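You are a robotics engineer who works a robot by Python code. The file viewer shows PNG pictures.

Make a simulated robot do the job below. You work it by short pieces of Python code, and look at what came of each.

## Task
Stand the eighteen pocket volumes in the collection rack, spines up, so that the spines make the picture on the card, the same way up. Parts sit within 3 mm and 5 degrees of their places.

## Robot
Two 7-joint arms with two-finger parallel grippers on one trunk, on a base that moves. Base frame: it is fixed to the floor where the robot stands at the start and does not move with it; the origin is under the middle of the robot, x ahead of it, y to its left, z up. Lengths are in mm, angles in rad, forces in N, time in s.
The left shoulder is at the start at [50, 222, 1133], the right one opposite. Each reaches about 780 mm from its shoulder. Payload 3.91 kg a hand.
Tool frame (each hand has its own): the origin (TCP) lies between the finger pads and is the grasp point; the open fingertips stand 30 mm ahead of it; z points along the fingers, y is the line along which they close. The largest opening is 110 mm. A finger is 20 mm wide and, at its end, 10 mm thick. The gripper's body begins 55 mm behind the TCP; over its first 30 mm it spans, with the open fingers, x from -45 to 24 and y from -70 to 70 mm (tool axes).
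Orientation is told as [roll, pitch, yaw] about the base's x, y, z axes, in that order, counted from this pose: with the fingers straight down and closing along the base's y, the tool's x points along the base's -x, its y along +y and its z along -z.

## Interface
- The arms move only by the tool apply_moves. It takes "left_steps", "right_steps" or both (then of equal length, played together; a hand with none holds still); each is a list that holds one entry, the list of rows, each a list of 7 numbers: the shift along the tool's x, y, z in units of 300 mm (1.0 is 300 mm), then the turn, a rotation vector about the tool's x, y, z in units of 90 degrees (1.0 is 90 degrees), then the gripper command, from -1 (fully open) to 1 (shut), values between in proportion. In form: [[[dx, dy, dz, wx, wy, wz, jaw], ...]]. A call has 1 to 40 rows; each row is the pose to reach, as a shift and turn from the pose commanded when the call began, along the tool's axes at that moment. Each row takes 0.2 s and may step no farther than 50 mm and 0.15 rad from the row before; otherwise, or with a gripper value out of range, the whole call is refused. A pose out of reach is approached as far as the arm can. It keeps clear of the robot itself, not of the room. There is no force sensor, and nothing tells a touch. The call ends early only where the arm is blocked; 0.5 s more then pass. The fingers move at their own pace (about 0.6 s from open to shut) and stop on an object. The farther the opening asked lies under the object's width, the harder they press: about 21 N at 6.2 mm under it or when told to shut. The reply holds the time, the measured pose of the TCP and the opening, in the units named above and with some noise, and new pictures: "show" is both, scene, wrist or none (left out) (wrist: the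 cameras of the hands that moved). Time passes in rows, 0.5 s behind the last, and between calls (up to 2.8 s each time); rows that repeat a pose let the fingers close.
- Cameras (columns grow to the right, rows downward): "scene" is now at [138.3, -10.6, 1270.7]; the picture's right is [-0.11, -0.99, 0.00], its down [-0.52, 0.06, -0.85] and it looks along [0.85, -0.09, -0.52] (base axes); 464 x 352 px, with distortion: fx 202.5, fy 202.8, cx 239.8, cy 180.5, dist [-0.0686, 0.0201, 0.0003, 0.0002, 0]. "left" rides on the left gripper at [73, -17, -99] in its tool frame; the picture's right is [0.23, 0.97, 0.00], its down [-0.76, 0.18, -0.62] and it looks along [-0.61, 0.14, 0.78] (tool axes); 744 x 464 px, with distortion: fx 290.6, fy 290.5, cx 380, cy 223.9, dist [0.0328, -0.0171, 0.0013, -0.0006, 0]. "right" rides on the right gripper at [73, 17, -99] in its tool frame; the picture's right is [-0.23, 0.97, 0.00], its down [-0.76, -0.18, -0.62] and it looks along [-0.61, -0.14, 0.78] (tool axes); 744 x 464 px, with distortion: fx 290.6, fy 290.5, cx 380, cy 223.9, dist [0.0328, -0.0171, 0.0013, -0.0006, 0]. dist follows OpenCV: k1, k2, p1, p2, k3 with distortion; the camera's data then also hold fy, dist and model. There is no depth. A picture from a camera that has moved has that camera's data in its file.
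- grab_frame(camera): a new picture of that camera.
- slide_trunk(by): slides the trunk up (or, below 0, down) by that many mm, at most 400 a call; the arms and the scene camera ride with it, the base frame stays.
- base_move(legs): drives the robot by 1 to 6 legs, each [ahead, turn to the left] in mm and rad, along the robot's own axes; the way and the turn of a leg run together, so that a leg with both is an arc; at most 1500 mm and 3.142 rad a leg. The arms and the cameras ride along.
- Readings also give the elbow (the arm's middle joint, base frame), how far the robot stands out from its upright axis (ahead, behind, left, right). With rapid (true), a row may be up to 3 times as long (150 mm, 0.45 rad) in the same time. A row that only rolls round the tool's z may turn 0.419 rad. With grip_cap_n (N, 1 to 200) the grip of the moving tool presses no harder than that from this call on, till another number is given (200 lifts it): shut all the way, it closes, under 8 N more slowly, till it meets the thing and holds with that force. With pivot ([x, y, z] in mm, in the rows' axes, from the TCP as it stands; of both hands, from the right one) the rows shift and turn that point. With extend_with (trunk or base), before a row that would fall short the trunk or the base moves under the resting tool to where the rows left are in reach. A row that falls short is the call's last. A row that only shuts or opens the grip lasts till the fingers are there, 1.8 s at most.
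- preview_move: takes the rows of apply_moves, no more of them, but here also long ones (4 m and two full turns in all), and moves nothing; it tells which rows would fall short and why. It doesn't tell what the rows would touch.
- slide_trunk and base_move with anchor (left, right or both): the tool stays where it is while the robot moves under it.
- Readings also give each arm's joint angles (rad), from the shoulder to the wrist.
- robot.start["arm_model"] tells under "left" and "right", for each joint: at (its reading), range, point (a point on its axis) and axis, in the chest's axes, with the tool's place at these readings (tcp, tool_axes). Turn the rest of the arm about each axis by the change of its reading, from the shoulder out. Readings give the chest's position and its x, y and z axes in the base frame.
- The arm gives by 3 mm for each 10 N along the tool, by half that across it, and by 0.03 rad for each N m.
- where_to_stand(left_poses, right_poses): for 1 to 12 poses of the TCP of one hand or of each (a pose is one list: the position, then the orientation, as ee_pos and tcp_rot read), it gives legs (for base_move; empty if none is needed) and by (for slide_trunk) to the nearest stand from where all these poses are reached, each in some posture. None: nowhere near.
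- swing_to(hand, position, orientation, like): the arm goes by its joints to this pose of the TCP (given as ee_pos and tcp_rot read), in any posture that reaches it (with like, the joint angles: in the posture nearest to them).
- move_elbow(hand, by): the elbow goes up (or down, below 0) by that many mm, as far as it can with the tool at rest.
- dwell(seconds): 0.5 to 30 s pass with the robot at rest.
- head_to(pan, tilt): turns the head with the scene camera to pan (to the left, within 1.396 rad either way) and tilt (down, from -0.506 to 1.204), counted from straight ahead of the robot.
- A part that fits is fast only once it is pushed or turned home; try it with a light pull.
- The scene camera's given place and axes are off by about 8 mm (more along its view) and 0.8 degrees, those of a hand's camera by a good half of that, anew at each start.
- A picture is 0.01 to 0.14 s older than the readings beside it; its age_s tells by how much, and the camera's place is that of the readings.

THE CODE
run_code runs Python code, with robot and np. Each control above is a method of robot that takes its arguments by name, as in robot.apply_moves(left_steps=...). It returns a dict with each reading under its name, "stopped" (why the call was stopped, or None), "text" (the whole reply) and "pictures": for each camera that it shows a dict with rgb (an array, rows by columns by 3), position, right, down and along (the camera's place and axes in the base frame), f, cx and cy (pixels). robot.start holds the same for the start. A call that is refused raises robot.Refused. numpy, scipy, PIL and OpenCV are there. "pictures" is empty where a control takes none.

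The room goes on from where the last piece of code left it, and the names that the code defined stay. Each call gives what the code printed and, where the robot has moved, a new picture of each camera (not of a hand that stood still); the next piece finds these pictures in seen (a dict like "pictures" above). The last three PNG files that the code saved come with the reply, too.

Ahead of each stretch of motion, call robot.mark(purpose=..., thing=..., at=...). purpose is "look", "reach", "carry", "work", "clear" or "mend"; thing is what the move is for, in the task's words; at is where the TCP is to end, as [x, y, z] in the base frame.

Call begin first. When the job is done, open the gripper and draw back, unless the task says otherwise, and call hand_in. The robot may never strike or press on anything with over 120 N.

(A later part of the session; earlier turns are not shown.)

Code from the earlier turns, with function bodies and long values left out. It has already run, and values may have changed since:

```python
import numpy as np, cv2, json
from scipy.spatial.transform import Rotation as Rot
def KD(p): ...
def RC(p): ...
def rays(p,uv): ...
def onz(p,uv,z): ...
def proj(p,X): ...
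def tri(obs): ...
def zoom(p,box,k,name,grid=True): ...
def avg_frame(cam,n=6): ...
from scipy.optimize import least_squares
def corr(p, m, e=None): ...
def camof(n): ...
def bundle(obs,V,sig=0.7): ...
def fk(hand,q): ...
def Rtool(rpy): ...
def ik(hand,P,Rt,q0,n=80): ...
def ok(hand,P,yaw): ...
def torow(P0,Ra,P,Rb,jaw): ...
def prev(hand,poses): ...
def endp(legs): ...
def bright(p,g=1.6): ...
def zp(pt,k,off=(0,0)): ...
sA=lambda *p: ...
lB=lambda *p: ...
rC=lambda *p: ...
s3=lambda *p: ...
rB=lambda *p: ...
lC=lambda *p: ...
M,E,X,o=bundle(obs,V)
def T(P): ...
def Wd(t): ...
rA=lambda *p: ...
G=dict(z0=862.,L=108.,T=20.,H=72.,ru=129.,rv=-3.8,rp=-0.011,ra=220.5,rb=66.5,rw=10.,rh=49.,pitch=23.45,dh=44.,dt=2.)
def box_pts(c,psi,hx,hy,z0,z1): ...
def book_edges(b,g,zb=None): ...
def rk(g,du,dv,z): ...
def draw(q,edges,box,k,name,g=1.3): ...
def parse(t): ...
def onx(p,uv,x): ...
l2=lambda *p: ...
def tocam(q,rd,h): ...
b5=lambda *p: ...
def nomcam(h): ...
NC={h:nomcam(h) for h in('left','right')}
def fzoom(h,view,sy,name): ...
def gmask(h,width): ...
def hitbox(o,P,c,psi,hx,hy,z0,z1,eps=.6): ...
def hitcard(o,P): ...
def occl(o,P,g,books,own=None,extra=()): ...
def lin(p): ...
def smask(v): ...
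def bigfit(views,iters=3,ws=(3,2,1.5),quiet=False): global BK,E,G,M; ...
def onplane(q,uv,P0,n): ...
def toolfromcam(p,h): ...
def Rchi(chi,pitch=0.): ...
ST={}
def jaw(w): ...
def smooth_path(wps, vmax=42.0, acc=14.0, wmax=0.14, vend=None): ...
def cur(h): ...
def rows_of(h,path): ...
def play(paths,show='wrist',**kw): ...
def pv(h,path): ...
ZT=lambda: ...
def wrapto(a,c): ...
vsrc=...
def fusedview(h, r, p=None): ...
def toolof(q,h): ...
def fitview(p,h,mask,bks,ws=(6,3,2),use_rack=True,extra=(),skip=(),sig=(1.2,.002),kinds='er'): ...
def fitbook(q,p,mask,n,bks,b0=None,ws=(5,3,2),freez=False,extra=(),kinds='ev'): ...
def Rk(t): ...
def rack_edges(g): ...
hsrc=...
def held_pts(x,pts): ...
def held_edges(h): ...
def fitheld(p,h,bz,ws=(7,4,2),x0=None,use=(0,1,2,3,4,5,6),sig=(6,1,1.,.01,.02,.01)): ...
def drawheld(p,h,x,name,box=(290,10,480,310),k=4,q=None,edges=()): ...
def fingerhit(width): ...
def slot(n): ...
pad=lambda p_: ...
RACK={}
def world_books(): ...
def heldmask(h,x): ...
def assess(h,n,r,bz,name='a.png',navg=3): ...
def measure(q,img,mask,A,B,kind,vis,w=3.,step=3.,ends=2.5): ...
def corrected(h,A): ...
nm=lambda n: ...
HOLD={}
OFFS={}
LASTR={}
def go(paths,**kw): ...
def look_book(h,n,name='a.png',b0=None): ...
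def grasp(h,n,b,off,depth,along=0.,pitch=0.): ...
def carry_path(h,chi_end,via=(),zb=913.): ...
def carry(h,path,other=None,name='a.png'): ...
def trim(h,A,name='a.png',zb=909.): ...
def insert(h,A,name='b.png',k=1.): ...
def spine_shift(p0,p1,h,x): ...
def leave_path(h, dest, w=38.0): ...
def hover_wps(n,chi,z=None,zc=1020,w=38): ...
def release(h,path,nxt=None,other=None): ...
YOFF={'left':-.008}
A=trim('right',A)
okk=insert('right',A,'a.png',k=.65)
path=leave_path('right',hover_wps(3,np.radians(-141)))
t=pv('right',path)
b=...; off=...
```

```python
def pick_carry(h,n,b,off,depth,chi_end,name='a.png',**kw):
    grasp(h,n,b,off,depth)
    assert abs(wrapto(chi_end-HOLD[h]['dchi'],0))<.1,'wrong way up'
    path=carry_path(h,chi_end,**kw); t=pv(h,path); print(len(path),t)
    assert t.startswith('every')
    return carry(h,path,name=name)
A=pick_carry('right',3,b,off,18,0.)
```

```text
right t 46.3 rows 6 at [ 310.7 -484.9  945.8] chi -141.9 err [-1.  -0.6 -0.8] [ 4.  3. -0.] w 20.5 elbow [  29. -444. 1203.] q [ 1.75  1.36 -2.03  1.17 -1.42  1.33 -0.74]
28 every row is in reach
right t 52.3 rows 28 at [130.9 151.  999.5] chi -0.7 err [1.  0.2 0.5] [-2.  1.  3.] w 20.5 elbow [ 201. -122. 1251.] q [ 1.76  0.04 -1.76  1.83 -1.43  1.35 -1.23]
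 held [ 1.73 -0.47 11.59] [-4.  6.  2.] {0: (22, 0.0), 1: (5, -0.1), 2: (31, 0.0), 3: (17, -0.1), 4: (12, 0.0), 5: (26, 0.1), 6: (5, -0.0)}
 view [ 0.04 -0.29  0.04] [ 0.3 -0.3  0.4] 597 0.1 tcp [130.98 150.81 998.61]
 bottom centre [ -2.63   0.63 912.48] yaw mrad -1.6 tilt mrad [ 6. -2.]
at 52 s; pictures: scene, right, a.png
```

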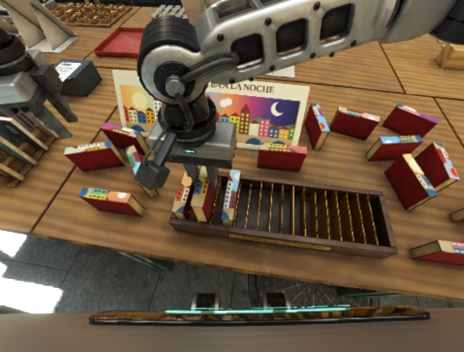

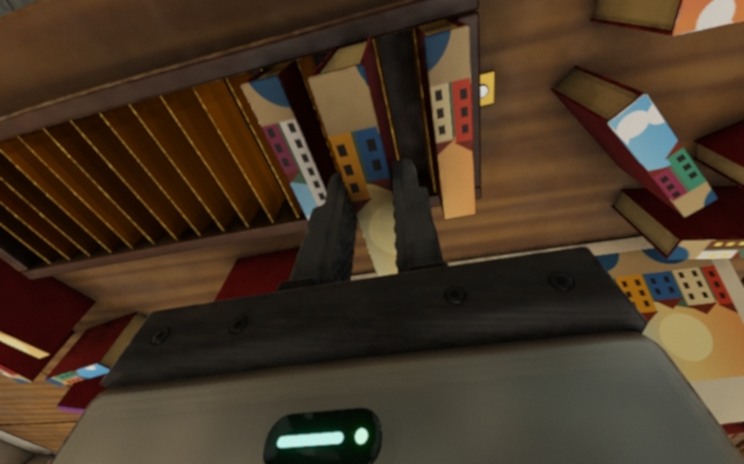

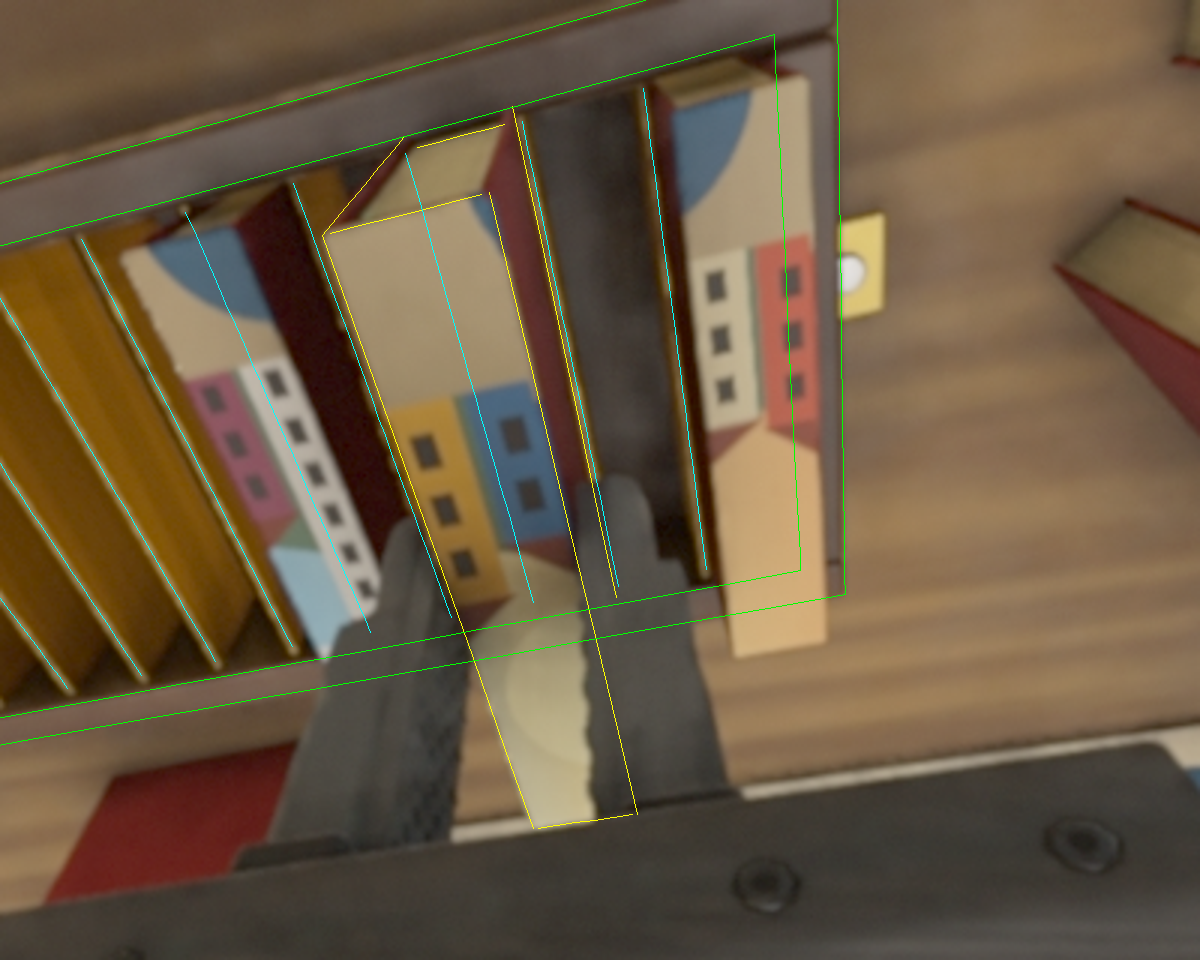

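```python
isrc=r'''
def insert(h,A,name='b.png',k=.8):
    n=HOLD[h]['n']; c0=np.array(cur(h)); c=c0+(corrected(h,A)-c0)*k
    zend=A['P'][2]-(A['bot'][2]-G['zf']-.3)
    if (n-1 in RACK) or (n+1 in RACK): zend=max(zend,G['zf']+G['H']+31.)
    D=A['P'][2]-zend; d1=max(.5,A['bot'][2]-911); d0=A['bot'][2]-902
    dz=[d1,(d1+d0)/2,d0,d0+5]; m=int(np.ceil((D-dz[-1])/10)); dz+=list(dz[-1]+(D-dz[-1])*np.sin(np.linspace(0,1.2,m+1)[1:])/np.sin(1.2))
    path=np.array([c-[0,0,z,0,0,0] for z in dz])
    r=go({h:path}); p=fusedview(h,r,avg_frame(h,2)); x=A['x']; mk=heldmask(h,x); bks=world_books()
    e,cnt,med=fitview(p,h,mk,bks,skip=tuple(bks)); q=corr(p,M[h],e); P,Rt=toolof(q,h); top=Rk(T(P+Rt@x[:3]))-[0,(9.5-n)*G['pitch'],0]
    slip=spine_shift(A['p'],p,h,A['x'])
    print(' slip px',slip,'top',top,'tcp z',round(T(P)[2],1),'wanted',round(zend,1),cnt,round(med,2),'off',T(P)-ST[h]['P'])
    if name: drawheld(p,h,x,name,(200,0,600,320),2,q,rack_edges(G))
    return abs(T(P)[2]-zend)<3 and np.abs(slip).max()<2.5
def carry_path(h,chi_end,via=(),zb=915.,zcb=966.):
    n=HOLD[h]['n']; c=cur(h); bz=HOLD[h]['bz']; chi=chi_end+G['rp']-YOFF.get(h,0)
    sl=slot(n)-OFFS.get((h,round(chi_end)),np.zeros(2))+HOLD[h].get('bx',0.)*np.array([np.cos(chi),np.sin(chi)])
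    zc=zcb+G['H']+bz; zh=zb+G['H']+bz
    return smooth_path([c+[0],[c[0],c[1],zc,c[3],c[4],12,22]]+[list(v) for v in via]+[[*sl,zc,chi,0,12,20],[*sl,zh,chi,0,12,0]],vend=(20,11))
def pick_carry(h,n,b,off,depth,chi_end,name='a.png',**kw):
    r=grasp(h,n,b,off,depth)
    x,sup=fitheld(r['pictures'][h],h,HOLD[h]['bz']); print(' gripped',x[:3],(x[3:]*1000).round(0),sup)
    assert sup.get(0,(0,))[0]>10 and abs(x[0])<4,'not at its middle'
    HOLD[h]['bx']=x[0]
    assert abs(wrapto(chi_end-HOLD[h]['dchi'],0))<.1,'wrong way up'
    path=carry_path(h,chi_end,**kw); t=pv(h,path); print(len(path),t)
    assert t.startswith('every')
    return carry(h,path,name=name)
def leave_to(h,n,chi_deg,name='c.png',**kw):
    path=leave_path(h,hover_wps(n,np.radians(chi_deg),**kw)); t=pv(h,path); print(len(path),t); assert t.startswith('every')
    release(h,path,n); return look_book(h,n,name)
'''
exec(isrc)
okk=insert('right',A,'a.png'); print(okk)
if okk: b,off,good=leave_to('right',17,-76); print(good)
```

```text
right t 54.1 rows 7 at [133.  150.5 954.4] chi -0.6 err [ 2.9 -0.3  9.7] [-2. -8. -4.] w 20.6 elbow [ 203. -121. 1230.] q [ 1.7   0.02 -1.83  1.81 -1.51  1.3  -1.23]
clock: 54.1
left_ee_pos: [858.4, 572.1, 1026.4]
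left_tcp_rot: [0.0, -0.001, -1.422]
left_gripper_width: 37.4
left_joint angles: [1.717, 1.21, -1.693, 1.744, 1.625, -1.576, -0.866]
left_elbow: [602.6, 711.4, 1214.0]
right_ee_pos: [734.6, 276.0, 964.1]
right_tcp_rot: [-0.001, -0.008, -0.178]
right_gripper_width: 20.6
right_joint angles: [1.7, 0.024, -1.827, 1.812, -1.511, 1.299, -1.227]
right_elbow: [756.2, -2.6, 1230.0]
right joints allow a turn about the tool's z of: [4.189, -1.745]
trunk travel left (down, up): [-438.0, 44.0]
robot x, y, heading: [415.4, 220.4, -0.02]
stands out: [490.0, 293.0, 556.0, 293.0]
chest position: [416.8, 217.8, 1196.7]
chest axes: [[0.9997, -0.0261, 0.0004], [0.0261, 0.9997, 0.0004], [-0.0004, -0.0004, 1.0]]
head pan, tilt: [0.002, 1.0]
Traceback (most recent call last):
  File "code49", line 35, in <module>
    okk=insert('right',A,'a.png'); print(okk)
RuntimeError: move did not end as planned
at 54 s; pictures: scene, right
```

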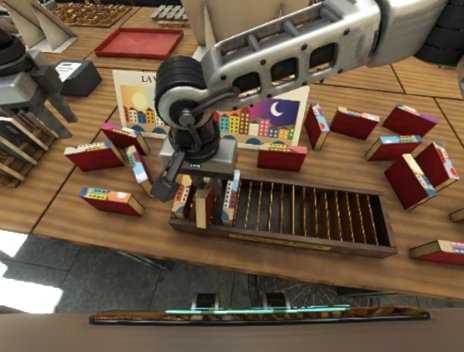

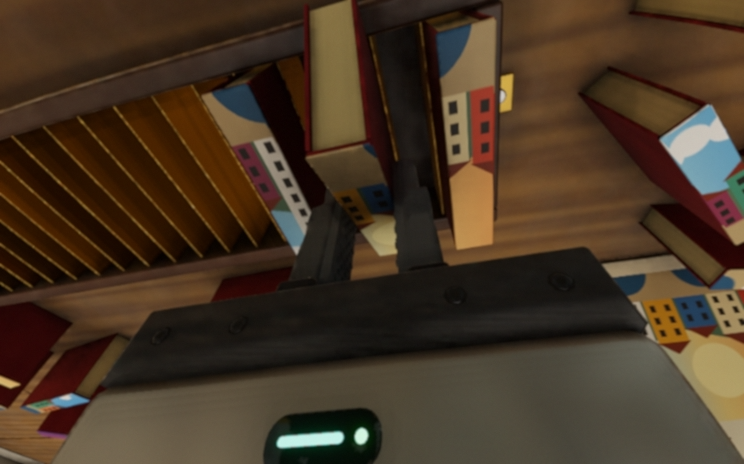

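```python
rj=parse(robot.grab_frame(camera='scene')['text'])
if 'right_ee_pos' not in rj: rj={'right_ee_pos':np.array([734.6,276.0,964.1]),'right_tcp_rot':np.array([-.001,-.008,-.178])}
p=fusedview('right',rj,avg_frame('right',3)); pj=p
zoom(bright(p,1.9),(270,0,450,290),4,'a.png')
sn=avg_frame('scene',4); zoom(bright(sn,1.4),(150,150,270,250),9,'b.png')
```

```text
at 54 s; pictures: a.png, b.png
```

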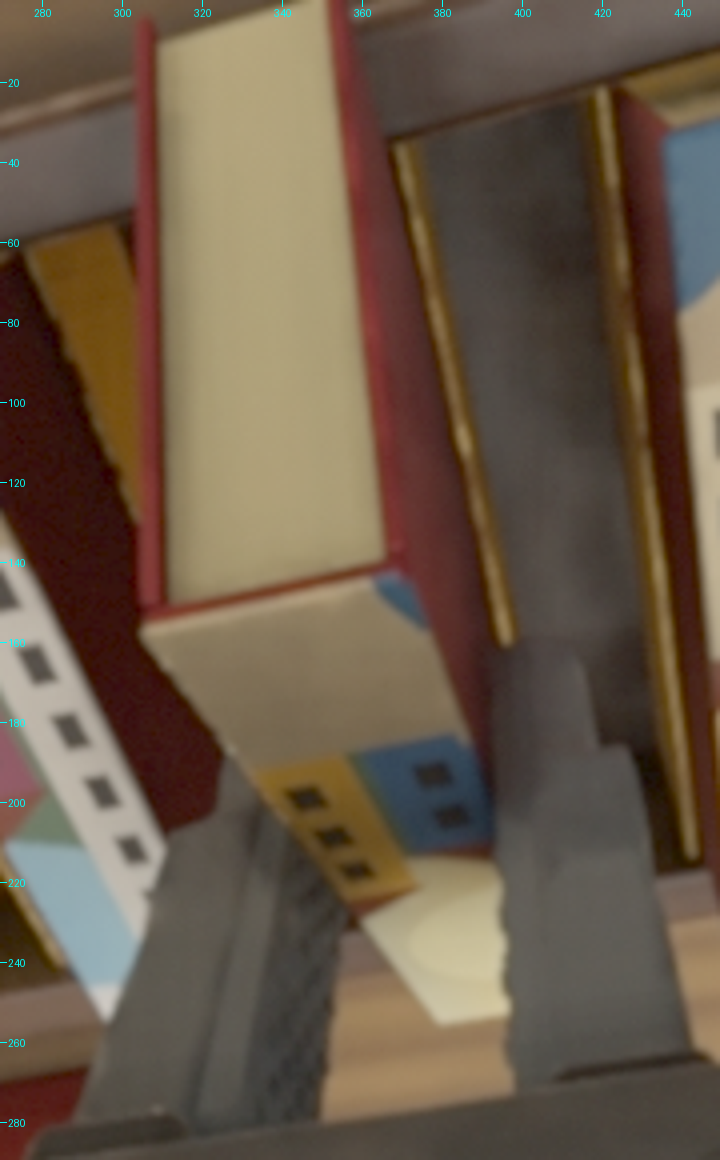

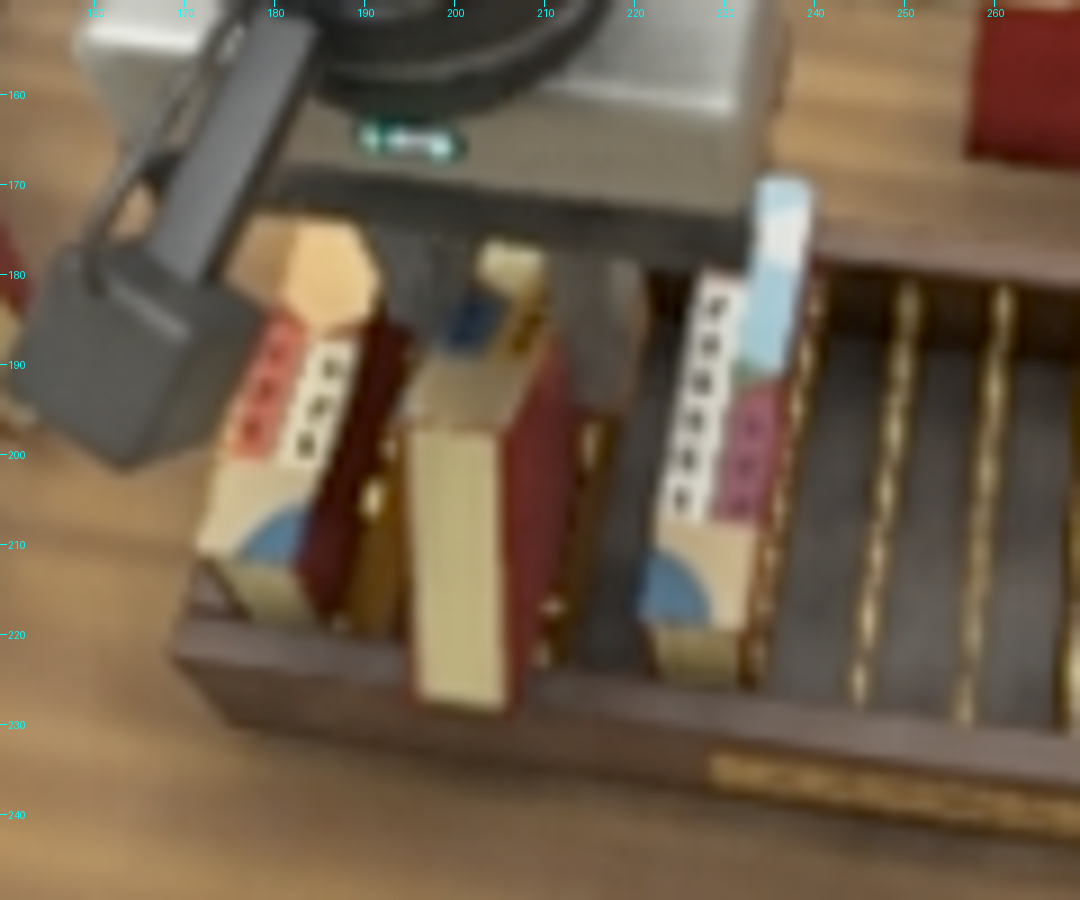

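```python
qn=corr(NC['right'],M['right']); L2,T2,H_=G['L']/2,G['T']/2,G['H']; a4=lambda *p_:zp(p_,4,(270,0))
cp=[((L2,-T2,0),a4(139,624)),((L2,T2,0),a4(405,562)),((L2,-T2,H_),a4(138,18)),((-L2,-T2,0),a4(438,1026))]
f=lambda y:np.r_[(proj(qn,held_pts(y,np.array([c for c,_ in cp])))-[u for _,u in cp]).ravel(),(y[1]+.4)/.5,y[3]/.01,y[5]/.01]
o=least_squares(f,[0,0,5,0,.4,0]); xj=o.x; print(xj[:3],np.degrees(xj[3:]),o.fun)
bks=world_books(); mk=heldmask('right',xj)
e,cnt,med=fitview(p,'right',mk,bks,skip=tuple(bks)); q=corr(p,M['right'],e); P,Rt=toolof(q,'right'); print(Rk(T(P))-[0,6.5*G['pitch'],0],cnt,med)
cs=np.array([(L2,0,0),(-L2,0,0),(L2,0,H_),(-L2,0,H_)]); print(Rk(T(held_pts(xj,cs)@Rt.T+P))-[0,6.5*G['pitch'],0])
drawheld(p,'right',xj,'a.png',(200,0,600,320),3,q,rack_edges(G))
```

```text
[-6.39 -0.19  4.39] [ 0.22 27.95  0.03] [-0.03 -0.42 -0.22  0.46  0.07  0.   -0.09 -0.03  0.42  0.39  0.05]
[  4.31   1.34 964.64] 500 0.22067160978022693
[[-37.92   1.27 985.65]
 [ 59.38   1.04 934.95]
 [-72.36   1.51 919.54]
 [ 24.94   1.28 868.85]]
at 54 s; pictures: a.png
```

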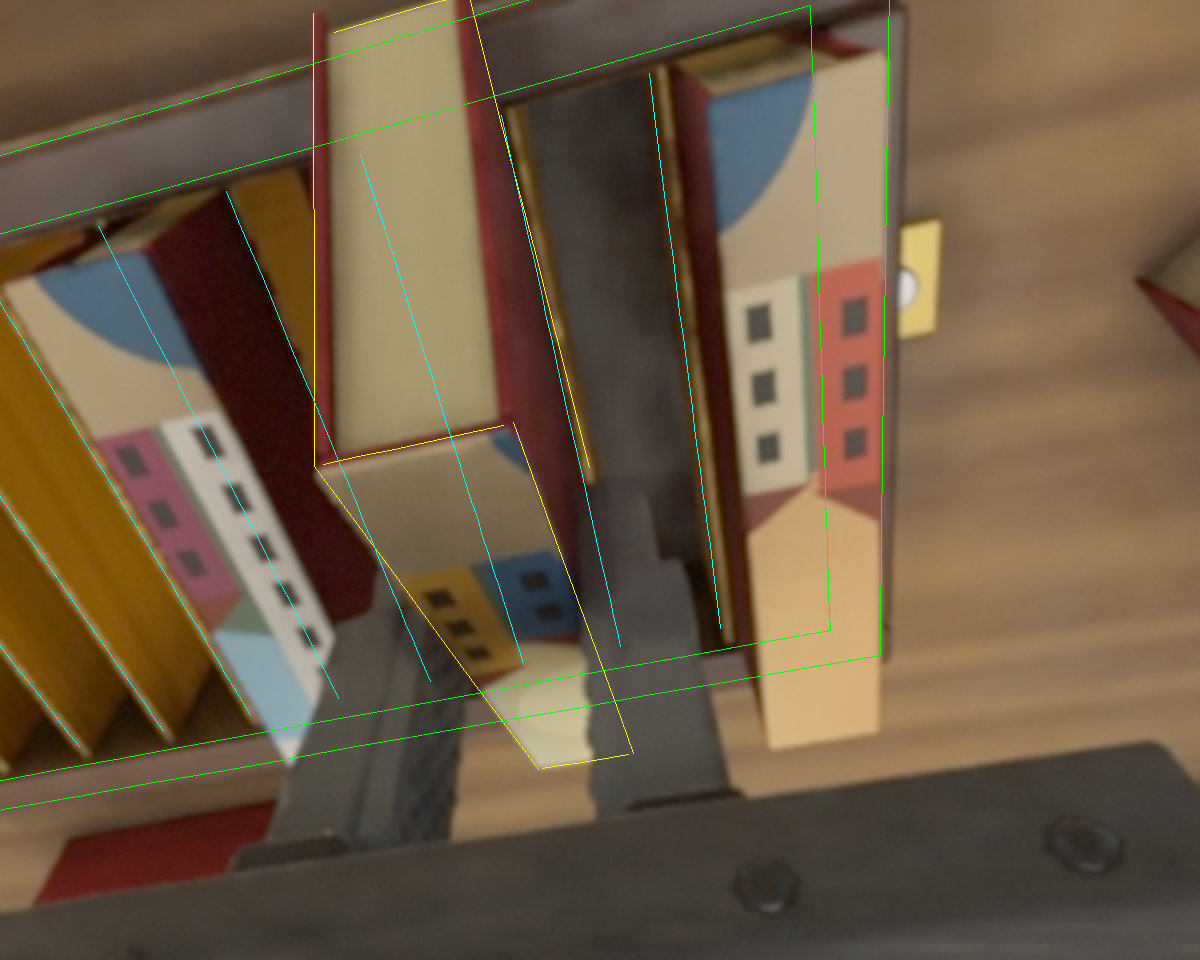

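```python
def tool_for_book(x,Pc,Rb,pt):
    # tool pose (table frame P, R world) so that book point pt (book frame) is at Pc with book axes Rb
    Rx=Rot.from_rotvec(x[3:6]).as_matrix(); Rt=Rb@Rx.T; return T(Wd(Pc)-Rt@held_pts(x,np.array([pt]))[0])
h='right'; c=np.array(cur(h)); xx=np.array([xj[0],0,xj[2],0,xj[4],0]); corner=(-L2,0,H_)
c1=c.copy(); c1[2]+=13.5
cw=T(Wd(c1[:3])+Rchi(c[3])@held_pts(xx,np.array([corner]))[0]); print('corner after relief',Rk(cw))
ce=rk(G,L2+0.3,6.5*G['pitch'],916.); ce[1]+=0.6
path=[c+(c1-c)*.5,c1]
for s_ in (1-np.cos(np.linspace(0,np.pi,9)[1:]))/2:
    pit=-xj[4]*s_; Pc=cw+(ce-cw)*s_; Pt=T(Wd(Pc)-Rchi(c[3],pit)@held_pts(xx,np.array([corner]))[0]); path.append([*Pt,c[3],pit,12])
path=np.array(path); print(path)
end=path[-1].copy(); end[2]-=49
print(pv(h,np.r_[path,[end]]))
```

```text
corner after relief [ 21.51 152.92 871.91]
[[132.97 150.51 961.11  -0.01   0.    12.  ]
 [132.97 150.51 967.86  -0.01   0.    12.  ]
 [132.48 150.51 969.15  -0.01  -0.02  12.  ]
 [131.1  150.51 972.65  -0.01  -0.07  12.  ]
 [129.19 150.5  977.39  -0.01  -0.15  12.  ]
 [127.22 150.49 982.25  -0.01  -0.24  12.  ]
 [125.61 150.48 986.34  -0.01  -0.34  12.  ]
 [124.59 150.46 989.24  -0.01  -0.42  12.  ]
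 [124.11 150.45 990.89  -0.01  -0.47  12.  ]
 [123.98 150.44 991.42  -0.01  -0.49  12.  ]]
every row is in reach
at 54 s; pictures: scene
```

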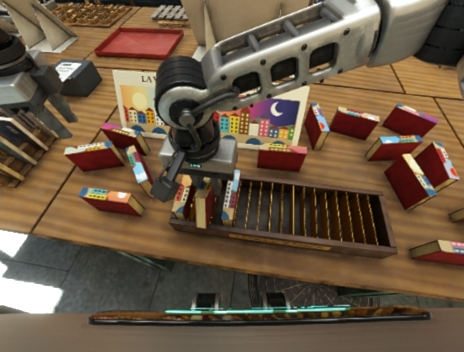

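```python
exec(hsrc.replace("def fitheld(p,h,bz,ws=(7,4,2),x0=None,","def fitheld(p,h,bz,ws=(7,4,2),xp=None,x0=None,").replace("xp=np.array([0,0,bz,0,0,0.]);","xp=np.array([0,0,bz,0,0,0.]) if xp is None else np.array(xp);").replace("HB=dict(rx=1.5,rz=1.5)","HB=dict(rx=2.1,rz=1.5)").replace("hitbox(o,P,(0,0),0,24,60,-110,-55,-.8)","hitbox(o,P,(0,0),0,19,60,-110,-58,0)"))
asrc=r'''
def assess(h,n,r,bz,name='a.png',navg=2,k=3):
    p=fusedview(h,r,avg_frame(h,navg) if navg else None); xp=HOLD[h].get('xp'); x,sup=fitheld(p,h,bz,xp=xp,x0=HOLD[h].get('x'),ws=(7,4,2) if 'x' not in HOLD[h] else (5,3,2)); mk=heldmask(h,x); bks=world_books()
    e,cnt,med=fitview(p,h,mk,bks,skip=tuple(bks),ws=(8,5,3,2),sig=(1.2,.002)); q=corr(p,M[h],e); P,Rt=toolof(q,h)
    L=G['L']/2; pts=held_pts(x,np.array([(L,0,G['H']),(-L,0,G['H']),(0,0,G['H']),(0,0,0)])); w=Rk(T(pts@Rt.T+P))-[0,(9.5-n)*G['pitch'],0]
    d=w[0]-w[1]; yaw=np.arctan(d[1]/d[0]); tilt=(w[3]-w[2])[:2]/G['H']; HOLD[h]['x']=x
    print(' held',x[:3],(x[3:]*1000).round(0),sup); print(' view',e[:3],(e[3:]*1000).round(1),cnt,round(med,2),'off',T(P)-ST[h]['P'])
    print(' BOTTOM',w[2],'yaw mrad',round(yaw*1000,1),'tilt mrad',(tilt*1000).round(0))
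    if name: drawheld(p,h,x,name,(200,0,600,320),k,q,rack_edges(G))
    return dict(p=p,q=q,e=e,x=x,sup=sup,mk=mk,bot=w[2],yaw=yaw,tilt=tilt,P=T(P),cnt=cnt,med=med)
'''
exec(asrc)
robot.mark(purpose='mend',thing=nm(3)+': lift it off the rim and level it',at=list(Wd(path[-1,:3])))
r=go({h:path}); HOLD[h]['xp']=xj.copy(); HOLD[h].pop('x',None)
A=assess(h,3,r,xj[2])
```

```text
right t 56.6 rows 10 at [124.  150.4 991.4] chi -0.6 err [-0.1  0.6  0.4] [-2.  3. -3.] w 20.7 elbow [ 175.  -63. 1288.] q [ 1.93 -0.18 -1.89  2.01 -1.76  1.41 -0.79]
 held [-6.43  0.02  3.84] [ -4. 492.   0.] {0: (28, 0.0), 1: (4, -0.1), 2: (20, -0.1), 3: (5, 0.3), 4: (7, 0.0), 5: (36, 0.2), 6: (18, 1.4)}
 view [-0.3   0.57 -0.82] [-1.3  0.5 -0.4] 443 0.12 off [-0.98  0.95 -1.08]
 BOTTOM [ -1.43   1.71 915.41] yaw mrad 0.2 tilt mrad [ 7. -3.]
at 57 s; pictures: scene, right, a.png
```

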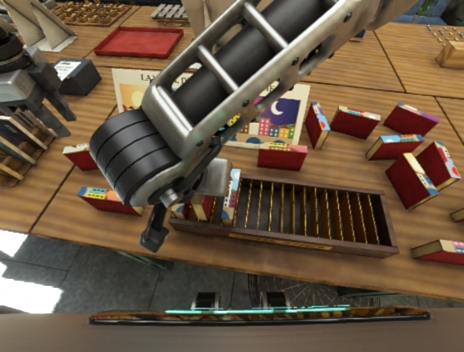

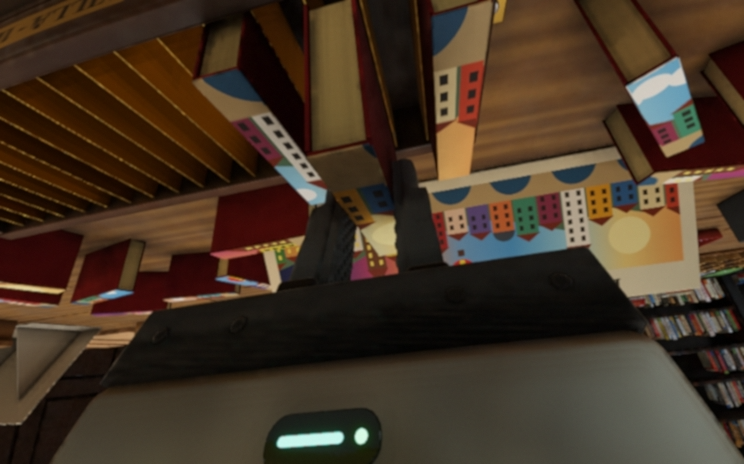

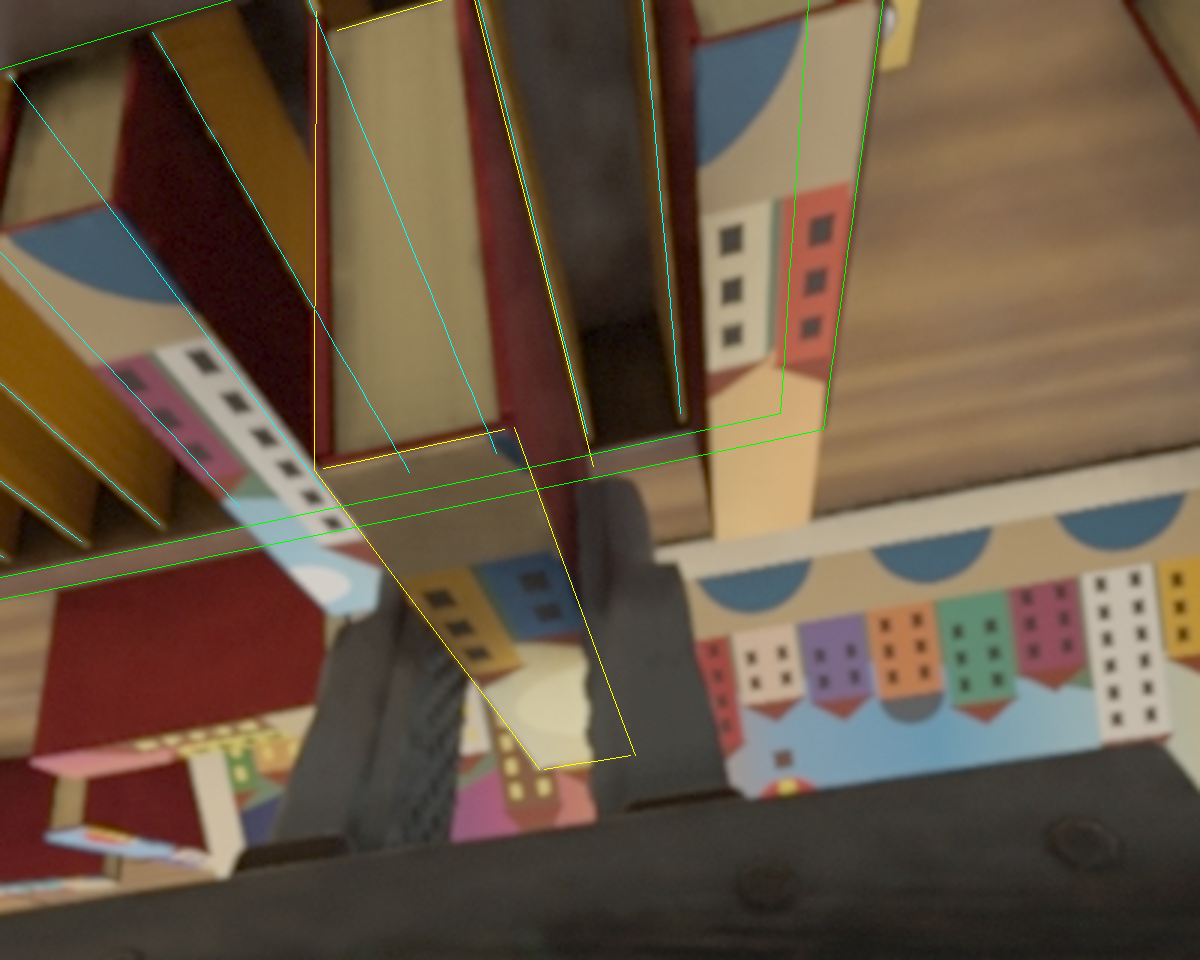

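```python
ssrc=r'''
def corrected(h,A,k=1.):
    c=np.array(cur(h)); cs,sn=np.cos(G['rp']),np.sin(G['rp']); d=(np.array([.3*np.cos(c[3]),0])-A['bot'][:2])*k
    c[0]+=cs*d[0]-sn*d[1]; c[1]+=sn*d[0]+cs*d[1]; c[3]-=A['yaw']*k; return c
def step(h,A,zb,k=.9,name='a.png'):
    c=corrected(h,A,k); D=A['bot'][2]-zb; m=max(2,int(np.ceil(D/4)))
    path=np.array([c-[0,0,D*(i+1)/m,0,0,0] for i in range(m)])
    r=go({h:path}); B=assess(h,HOLD[h]['n'],r,HOLD[h]['bz'],name,k=2.5)
    B['slip']=spine_shift(A['p'],B['p'],h,A['x']); B['lag']=B['P'][2]-(A['P'][2]-D)
    print(' slip',B['slip'],'z lag',round(B['lag'],1)); return B
'''
exec(ssrc)
A=step(h,A,910.5)
```

```text
right t 57.3 rows 2 at [125.5 148.9 986.5] chi -0.6 err [ 0.7  0.5 -0.5] [-2.  3. -5.] w 20.7 elbow [ 173.  -66. 1290.] q [ 1.93 -0.17 -1.9   2.01 -1.77  1.4  -0.79]
 held [-6.57 -0.24  4.44] [  4. 494.  -1.] {0: (28, 0.0), 1: (4, 0.1), 2: (18, 0.0), 3: (6, 0.7), 4: (8, 0.0), 5: (1, -0.2), 6: (25, -0.1)}
 view [-0.31 -0.46 -0.15] [-0.3  0.  -0.6] 462 0.1 off [ 0.31  0.27 -0.75]
 BOTTOM [  1.66  -1.47 910.37] yaw mrad -2.6 tilt mrad [9. 6.]
 slip [0 0 0] z lag 0.3
at 57 s; pictures: scene, right, a.png
```

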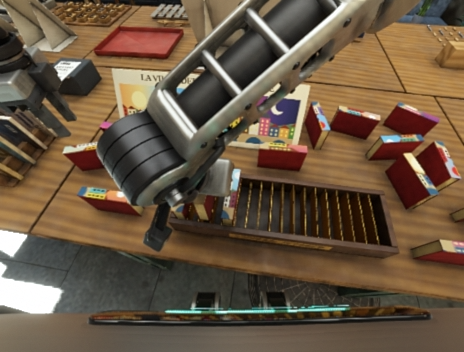

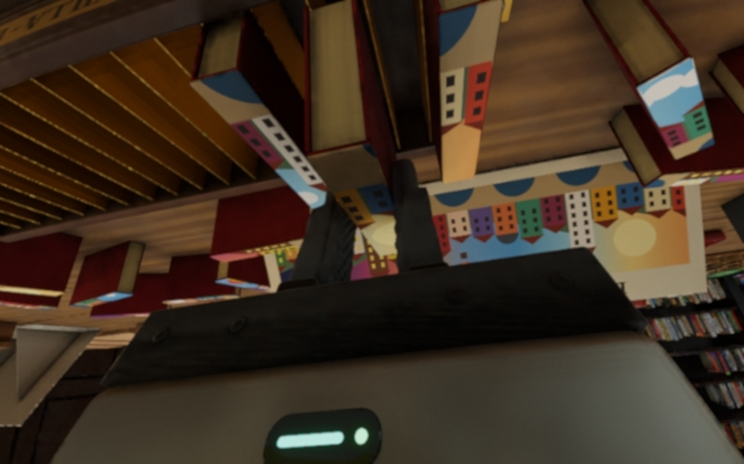

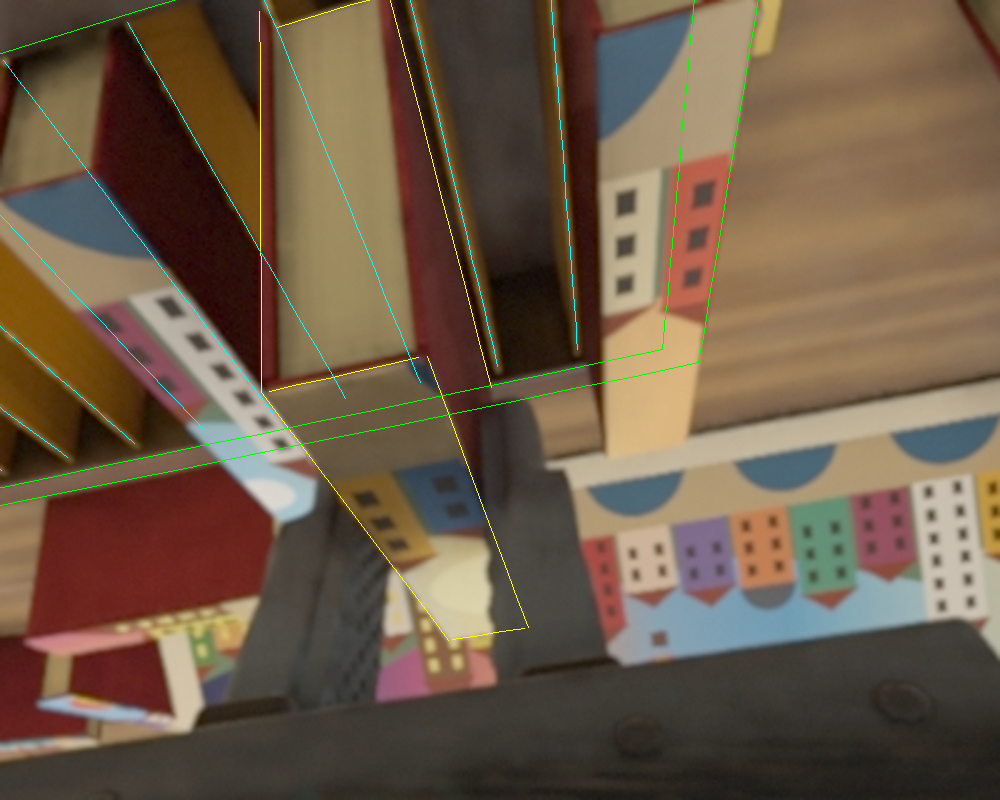

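```python
ssrc2=r'''
INH={'right':(-.35,-.003,.001),'left':(-.05,.004,.007)}   # y, roll, yaw of a book between the pads, as the camera sees it
def assess(h,n,r,bz,name='a.png',navg=2,k=3):
    p=fusedview(h,r,avg_frame(h,navg) if navg else None); H_=HOLD[h]
    xp=np.array(H_.get('xp',[0,0,bz,0,0,0.]),float); xp[[1,3,5]]=INH[h]
    x,sup=fitheld(p,h,bz,xp=xp,x0=H_.get('x'),ws=(7,4,2) if 'x' not in H_ else (5,3,2),use=(0,1,2,3,4),sig=(6,.15,1.,.001,.02,.002)); mk=heldmask(h,x); bks=world_books()
    e,cnt,med=fitview(p,h,mk,bks,skip=tuple(bks),ws=(8,5,3,2),sig=(1.2,.002)); q=corr(p,M[h],e); P,Rt=toolof(q,h)
    L=G['L']/2; pts=held_pts(x,np.array([(L,0,G['H']),(-L,0,G['H']),(0,0,G['H']),(0,0,0)])); w=Rk(T(pts@Rt.T+P))-[0,(9.5-n)*G['pitch'],0]
    d=w[0]-w[1]; yaw=np.arctan(d[1]/d[0]); tilt=(w[3]-w[2])[:2]/G['H']; H_['x']=x
    c=cur(h); cs,sn=np.cos(G['rp']),np.sin(G['rp']); d=np.array([.3*np.cos(c[3]),0])-w[2][:2]
    H_.setdefault('est',[]).append([c[0]+cs*d[0]-sn*d[1],c[1]+sn*d[0]+cs*d[1],c[3]-yaw])
    print(' held',x[:3],(x[3:]*1000).round(0),sup); print(' view',cnt,round(med,2),'off',T(P)-ST[h]['P'])
    print(' BOTTOM',w[2],'yaw mrad',round(yaw*1000,1),'tilt mrad',(tilt*1000).round(0))
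    OLOG.append((h,n,np.array(c),T(P)-ST[h]['P'],w[2].copy(),yaw,np.array(r[h+'_joint angles'])))
    if name: drawheld(p,h,x,name,(200,0,600,320),k,q,rack_edges(G))
    return dict(p=p,q=q,e=e,x=x,sup=sup,mk=mk,bot=w[2],yaw=yaw,tilt=tilt,P=T(P),cnt=cnt,med=med)
def aim(h):
    es=np.array(HOLD[h]['est']); w=1.5**np.arange(len(es)); c=np.array(cur(h)); c[[0,1,3]]=w@es/w.sum(); return c
def step(h,A,zb,name='a.png'):
    c=aim(h); D=A['bot'][2]-zb; m=max(2,int(np.ceil(D/4))); print(' shift',(c-cur(h))[[0,1]])
    path=np.array([c-[0,0,D*(i+1)/m,0,0,0] for i in range(m)])
    r=go({h:path}); B=assess(h,HOLD[h]['n'],r,HOLD[h]['bz'],name,k=2.5)
    B['slip']=spine_shift(A['p'],B['p'],h,A['x']); B['lag']=B['P'][2]-(A['P'][2]-D)
    print(' slip',B['slip'],'z lag',round(B['lag'],1)); return B
'''
OLOG=[]; exec(ssrc2)
pl0=avg_frame('left',3)
HOLD[h]['est']=[[124.0+1.7,150.44-1.2,ST[h]['chi']]]
A=assess(h,3,LASTR[h],4.4,None)
A=step(h,A,906.3)
pl1=avg_frame('left',3)
for p_ in(pl0,pl1):
    p_=dict(p_); p_.update({k:pl0[k] for k in('position','right','down','along')}); p_.pop('lin',None)
    e,cnt,med=fitview(p_,'left',gmask('left',37.4),world_books(),skip=tuple(RACK),use_rack=False); print('parked left',T(toolof(corr(p_,M['left'],e),'left')[0]),cnt,med)
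```

```text
held [-6.59 -0.33  4.45] [ -3. 494.   1.] {0: (28, 0.0), 1: (4, -0.1), 2: (20, 0.1), 3: (7, 0.9), 4: (8, -0.0)}
 view 444 0.11 off [-0.47  0.56 -0.42]
 BOTTOM [  0.94  -0.71 910.69] yaw mrad -1.9 tilt mrad [ 9. -1.]
 shift [-0.31  0.57]
right t 58.1 rows 2 at [125.2 149.5 982.1] chi -0.5 err [ 0.5  1.1 -0.1] [-2.  3. -6.] w 20.7 elbow [ 174.  -66. 1284.] q [ 1.92 -0.18 -1.92  2.01 -1.78  1.4  -0.78]
 held [-6.58 -0.33  4.45] [ -3. 494.   1.] {0: (28, 0.0), 1: (4, -0.1), 2: (21, 0.1), 3: (6, 0.9), 4: (7, -0.1)}
 view 443 0.13 off [-0.59  0.59 -1.2 ]
 BOTTOM [  0.46  -0.09 905.52] yaw mrad -1.8 tilt mrad [ 9. -2.]
 slip [0 0 0] z lag -0.8
parked left [ 209.79  462.45 1024.82] 167 0.1974623486706778
parked left [ 209.81  462.49 1024.75] 169 0.18076906722661085
at 58 s; pictures: scene, right, a.png
```

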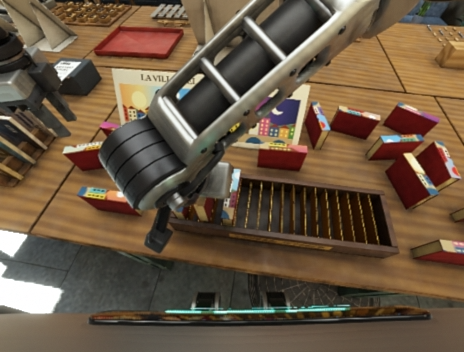

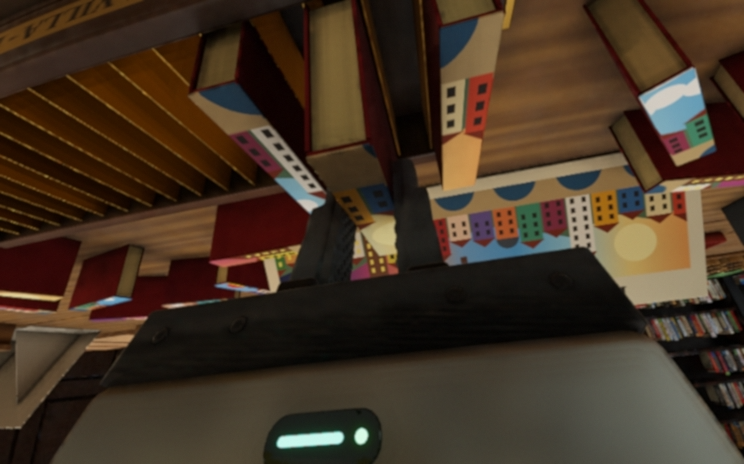

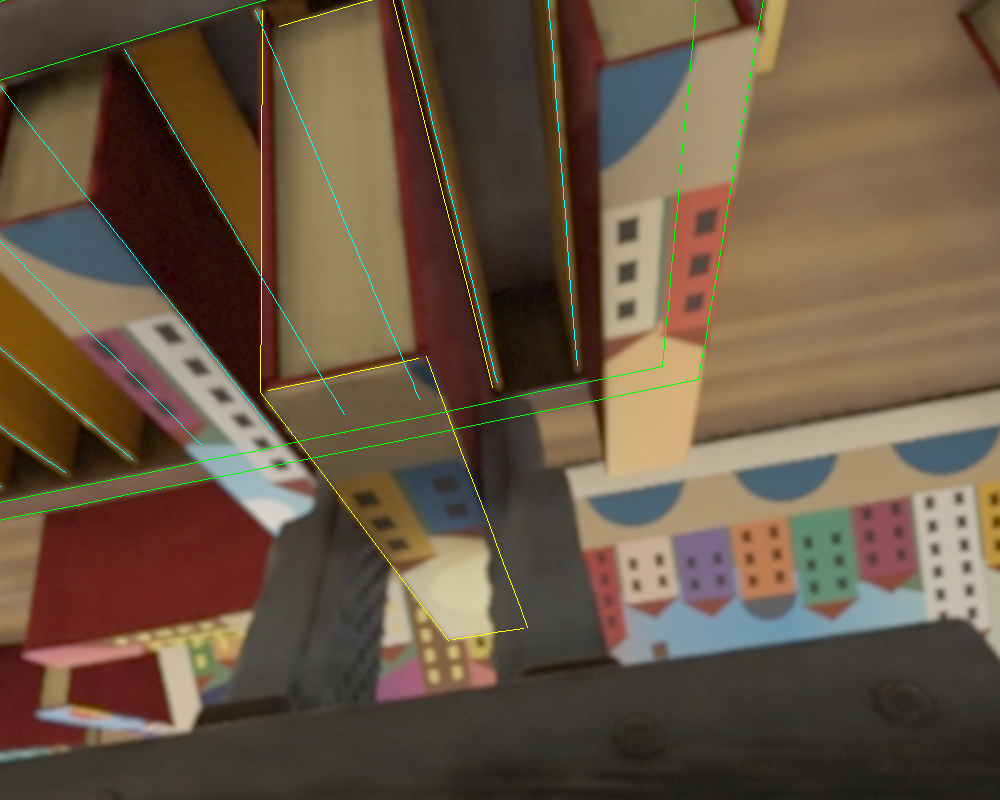

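```python
def fitonly(p_,h,ref,mk):
    p_=dict(p_); p_.update({k:ref[k] for k in('position','right','down','along')}); p_.pop('lin',None); bks=world_books()
    e,cnt,med=fitview(p_,h,mk,bks,skip=tuple(bks),ws=(8,5,3,2)); return T(toolof(corr(p_,M[h],e),h)[0])-ST[h]['P'],round(med,2)
print('reply',LASTR[h]['pictures'][h]['age_s'],fitonly(LASTR[h]['pictures'][h],h,A['p'],A['mk']))
print('grab in same piece',A['p'].get('age_s'),fitonly(A['p'],h,A['p'],A['mk']))
print('seen',seen[h]['age_s'],fitonly(seen[h],h,A['p'],A['mk']))
for i in range(3):
    g_=robot.grab_frame(camera=h); print(g_['pictures'][h]['age_s'],g_['pictures'][h]['position'],fitonly(g_['pictures'][h],h,A['p'],A['mk']))
```

```text
reply 0.04 (array([-0.59,  0.6 , -1.18]), 0.13)
grab in same piece 0.04 (array([-0.59,  0.59, -1.2 ]), 0.13)
seen 0.04 (array([-1.06,  0.73, -1.03]), 0.14)
0.04 [ 617.3  314.9 1033.6] (array([-0.57,  0.59, -1.19]), 0.13)
0.04 [ 617.3  314.9 1033.6] (array([-1.15,  0.73, -1.03]), 0.14)
0.04 [ 617.3  314.9 1033.6] (array([-0.61,  0.6 , -1.19]), 0.13)
at 58 s; pictures: none, as the robot has not moved
```

```python
def botof(p_,h,n,x,mk,ws,e0=None,bks=None):
    p_=dict(p_); p_.pop('lin',None); bks=world_books() if bks is None else bks
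    if e0 is not None: p_=dict(corr(p_,np.zeros(6),e0))
    e,cnt,med=fitview(p_,h,mk,bks,skip=tuple(bks),ws=ws); P,Rt=toolof(corr(p_,M[h],e),h)
    w=Rk(T(held_pts(x,np.array([(0,0,G['H'])]))@Rt.T+P))[0]-[0,(9.5-n)*G['pitch'],0]
    return w,(e*[1,1,1,1000,1000,1000]).round(1),cnt,round(med,3)
fr=[fusedview(h,LASTR[h],robot.grab_frame(camera=h)['pictures'][h]) for _ in range(4)]
for ws in((8,5,3,2),(8,5,3,2,2,2,2,2),(4,3,3,2,2,2)):
    for p_ in fr: print(ws,botof(p_,h,3,A['x'],A['mk'],ws))
draw(A['q'],[],(0,0,744,260),2,'a.png',1.9)
drawheld(A['p'],h,A['x'],'b.png',(0,0,744,260),2,A['q'],rack_edges(G))
```

```text
(8, 5, 3, 2) (array([  0.61,  -0.15, 905.44]), array([-0.4, -0.8, -0.1, -0.8,  0.2, -0.4]), 435, 0.124)
(8, 5, 3, 2) (array([  0.54,  -0.13, 905.47]), array([-0.4, -0.7, -0.1, -0.9,  0.3, -0.4]), 437, 0.128)
(8, 5, 3, 2) (array([  0.49,  -0.1 , 905.5 ]), array([-0.5, -0.7, -0.1, -0.9,  0.3, -0.5]), 443, 0.127)
(8, 5, 3, 2) (array([  0.57,  -0.14, 905.46]), array([-0.4, -0.8, -0.1, -0.8,  0.2, -0.4]), 438, 0.131)
(8, 5, 3, 2, 2, 2, 2, 2) (array([  1.01,  -0.31, 905.29]), array([ 0.1, -0.9, -0.2, -0.7, -0.1, -0. ]), 394, 0.106)
(8, 5, 3, 2, 2, 2, 2, 2) (array([  1.01,  -0.3 , 905.3 ]), array([ 0.1, -0.9, -0.2, -0.7, -0.1,  0.1]), 390, 0.104)
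(8, 5, 3, 2, 2, 2, 2, 2) (array([  0.97,  -0.28, 905.32]), array([ 0. , -0.9, -0.2, -0.7, -0.1, -0. ]), 395, 0.109)
(8, 5, 3, 2, 2, 2, 2, 2) (array([  1.02,  -0.31, 905.28]), array([ 0.1, -0.9, -0.2, -0.7, -0.1,  0.1]), 391, 0.102)
(4, 3, 3, 2, 2, 2) (array([  1.01,  -0.31, 905.29]), array([ 0.1, -0.9, -0.2, -0.7, -0.1,  0. ]), 391, 0.106)
(4, 3, 3, 2, 2, 2) (array([  0.99,  -0.29, 905.31]), array([ 0. , -0.9, -0.2, -0.7, -0.1,  0. ]), 390, 0.108)
(4, 3, 3, 2, 2, 2) (array([  0.95,  -0.28, 905.32]), array([-0. , -0.9, -0.2, -0.7, -0. , -0.1]), 393, 0.108)
(4, 3, 3, 2, 2, 2) (array([  0.95,  -0.28, 905.32]), array([ 0. , -0.9, -0.2, -0.7, -0.1, -0. ]), 391, 0.11)
at 58 s; pictures: a.png, b.png
```

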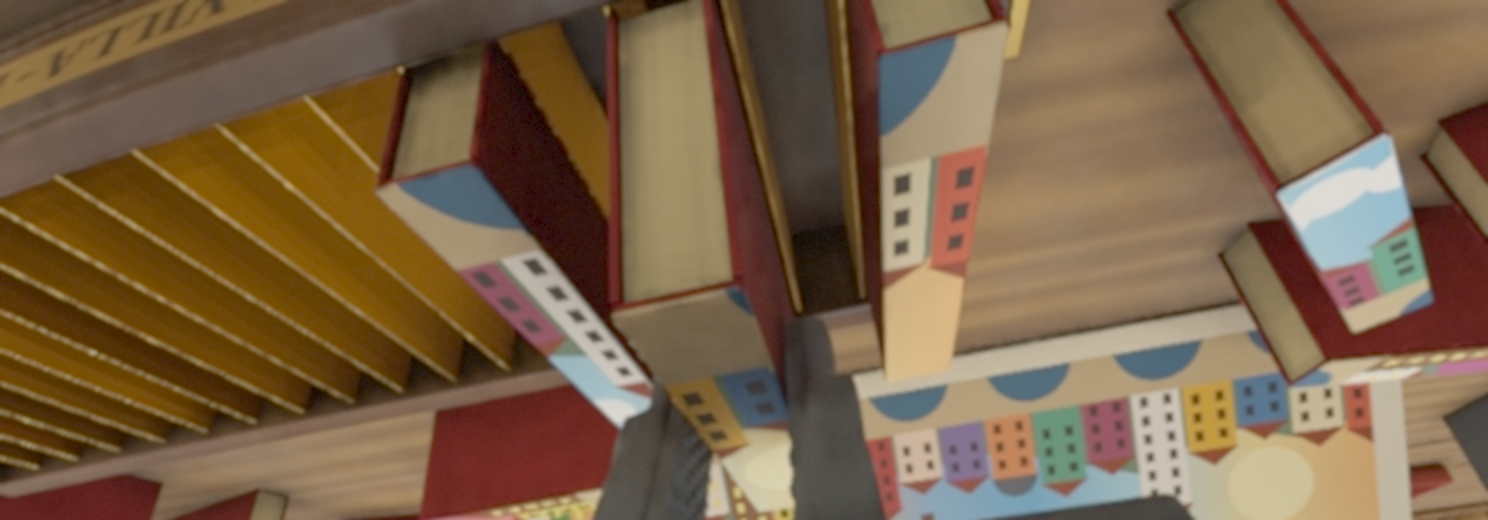

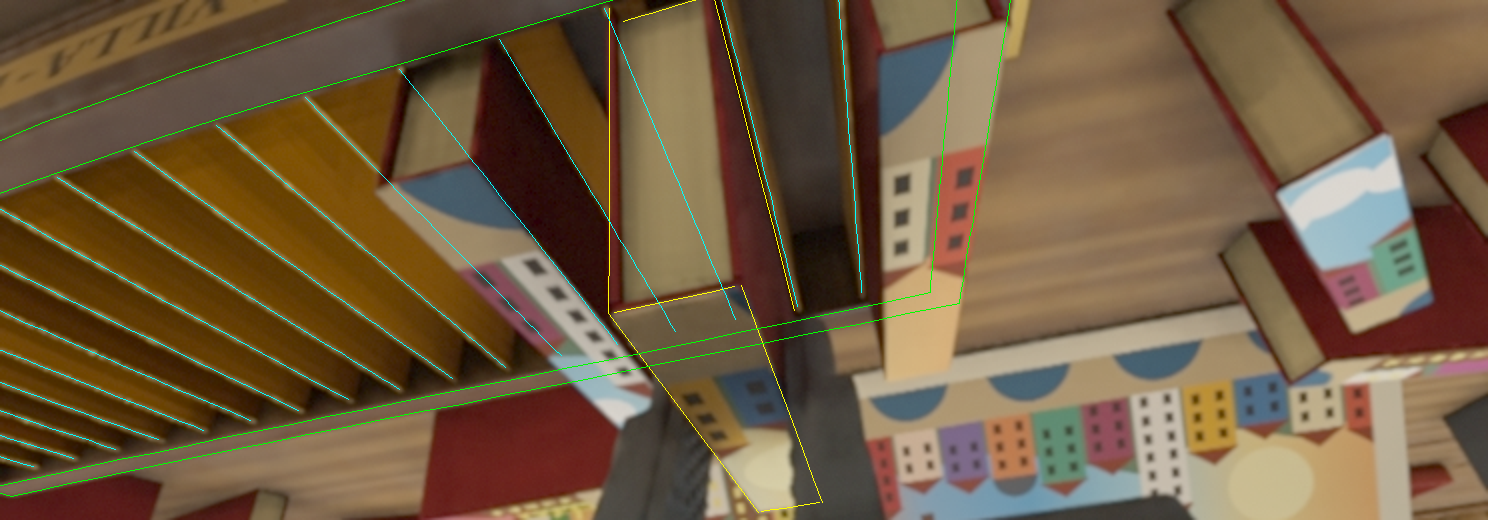

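```python
exec(vsrc.replace("for A,B,kd in Es:\n                if kd not in kinds: continue","for j_,(A,B,kd) in enumerate(Es):\n                if kd not in kinds or (own=='rack' and j_ in(2,3,6,7)): continue").replace("nseg=4 if np.linalg.norm(A-B)>200 else 1","nseg=1"))
exec(ssrc2.replace("ws=(8,5,3,2)","ws=(7,4,3,2.5,2,2,2)").replace("[.3*np.cos(c[3]),0]","[.4*np.cos(c[3]),0]"))
HOLD[h]['est']=HOLD[h]['est'][-1:]
A=assess(h,3,LASTR[h],4.4,None)
A=step(h,A,900.5)
```

```text
held [-6.58 -0.33  4.45] [ -3. 494.   1.] {0: (28, 0.0), 1: (4, -0.1), 2: (21, 0.1), 3: (6, 1.0), 4: (7, -0.2)}
 view 335 0.07 off [ 0.16  0.47 -1.33]
 BOTTOM [  1.19  -0.22 905.38] yaw mrad -2.1 tilt mrad [ 9. -2.]
 shift [-0.54  0.17]
right t 58.9 rows 2 at [124.7 149.6 977.2] chi -0.4 err [-0.4  2.2 -1.1] [-3.  5.  2.] w 20.7 elbow [ 177.  -61. 1282.] q [ 1.91 -0.19 -1.93  2.   -1.8   1.39 -0.78]
 held [-6.43 -0.33  4.39] [ -3. 496.   1.] {0: (28, 0.0), 1: (4, -0.1), 2: (21, -0.0), 3: (6, 1.0)}
 view 327 0.08 off [ 0.21  1.   -1.6 ]
 BOTTOM [  0.31   0.57 900.21] yaw mrad 6.6 tilt mrad [12. -2.]
 slip [0 0 0] z lag -0.3
at 59 s; pictures: scene, right, a.png
```

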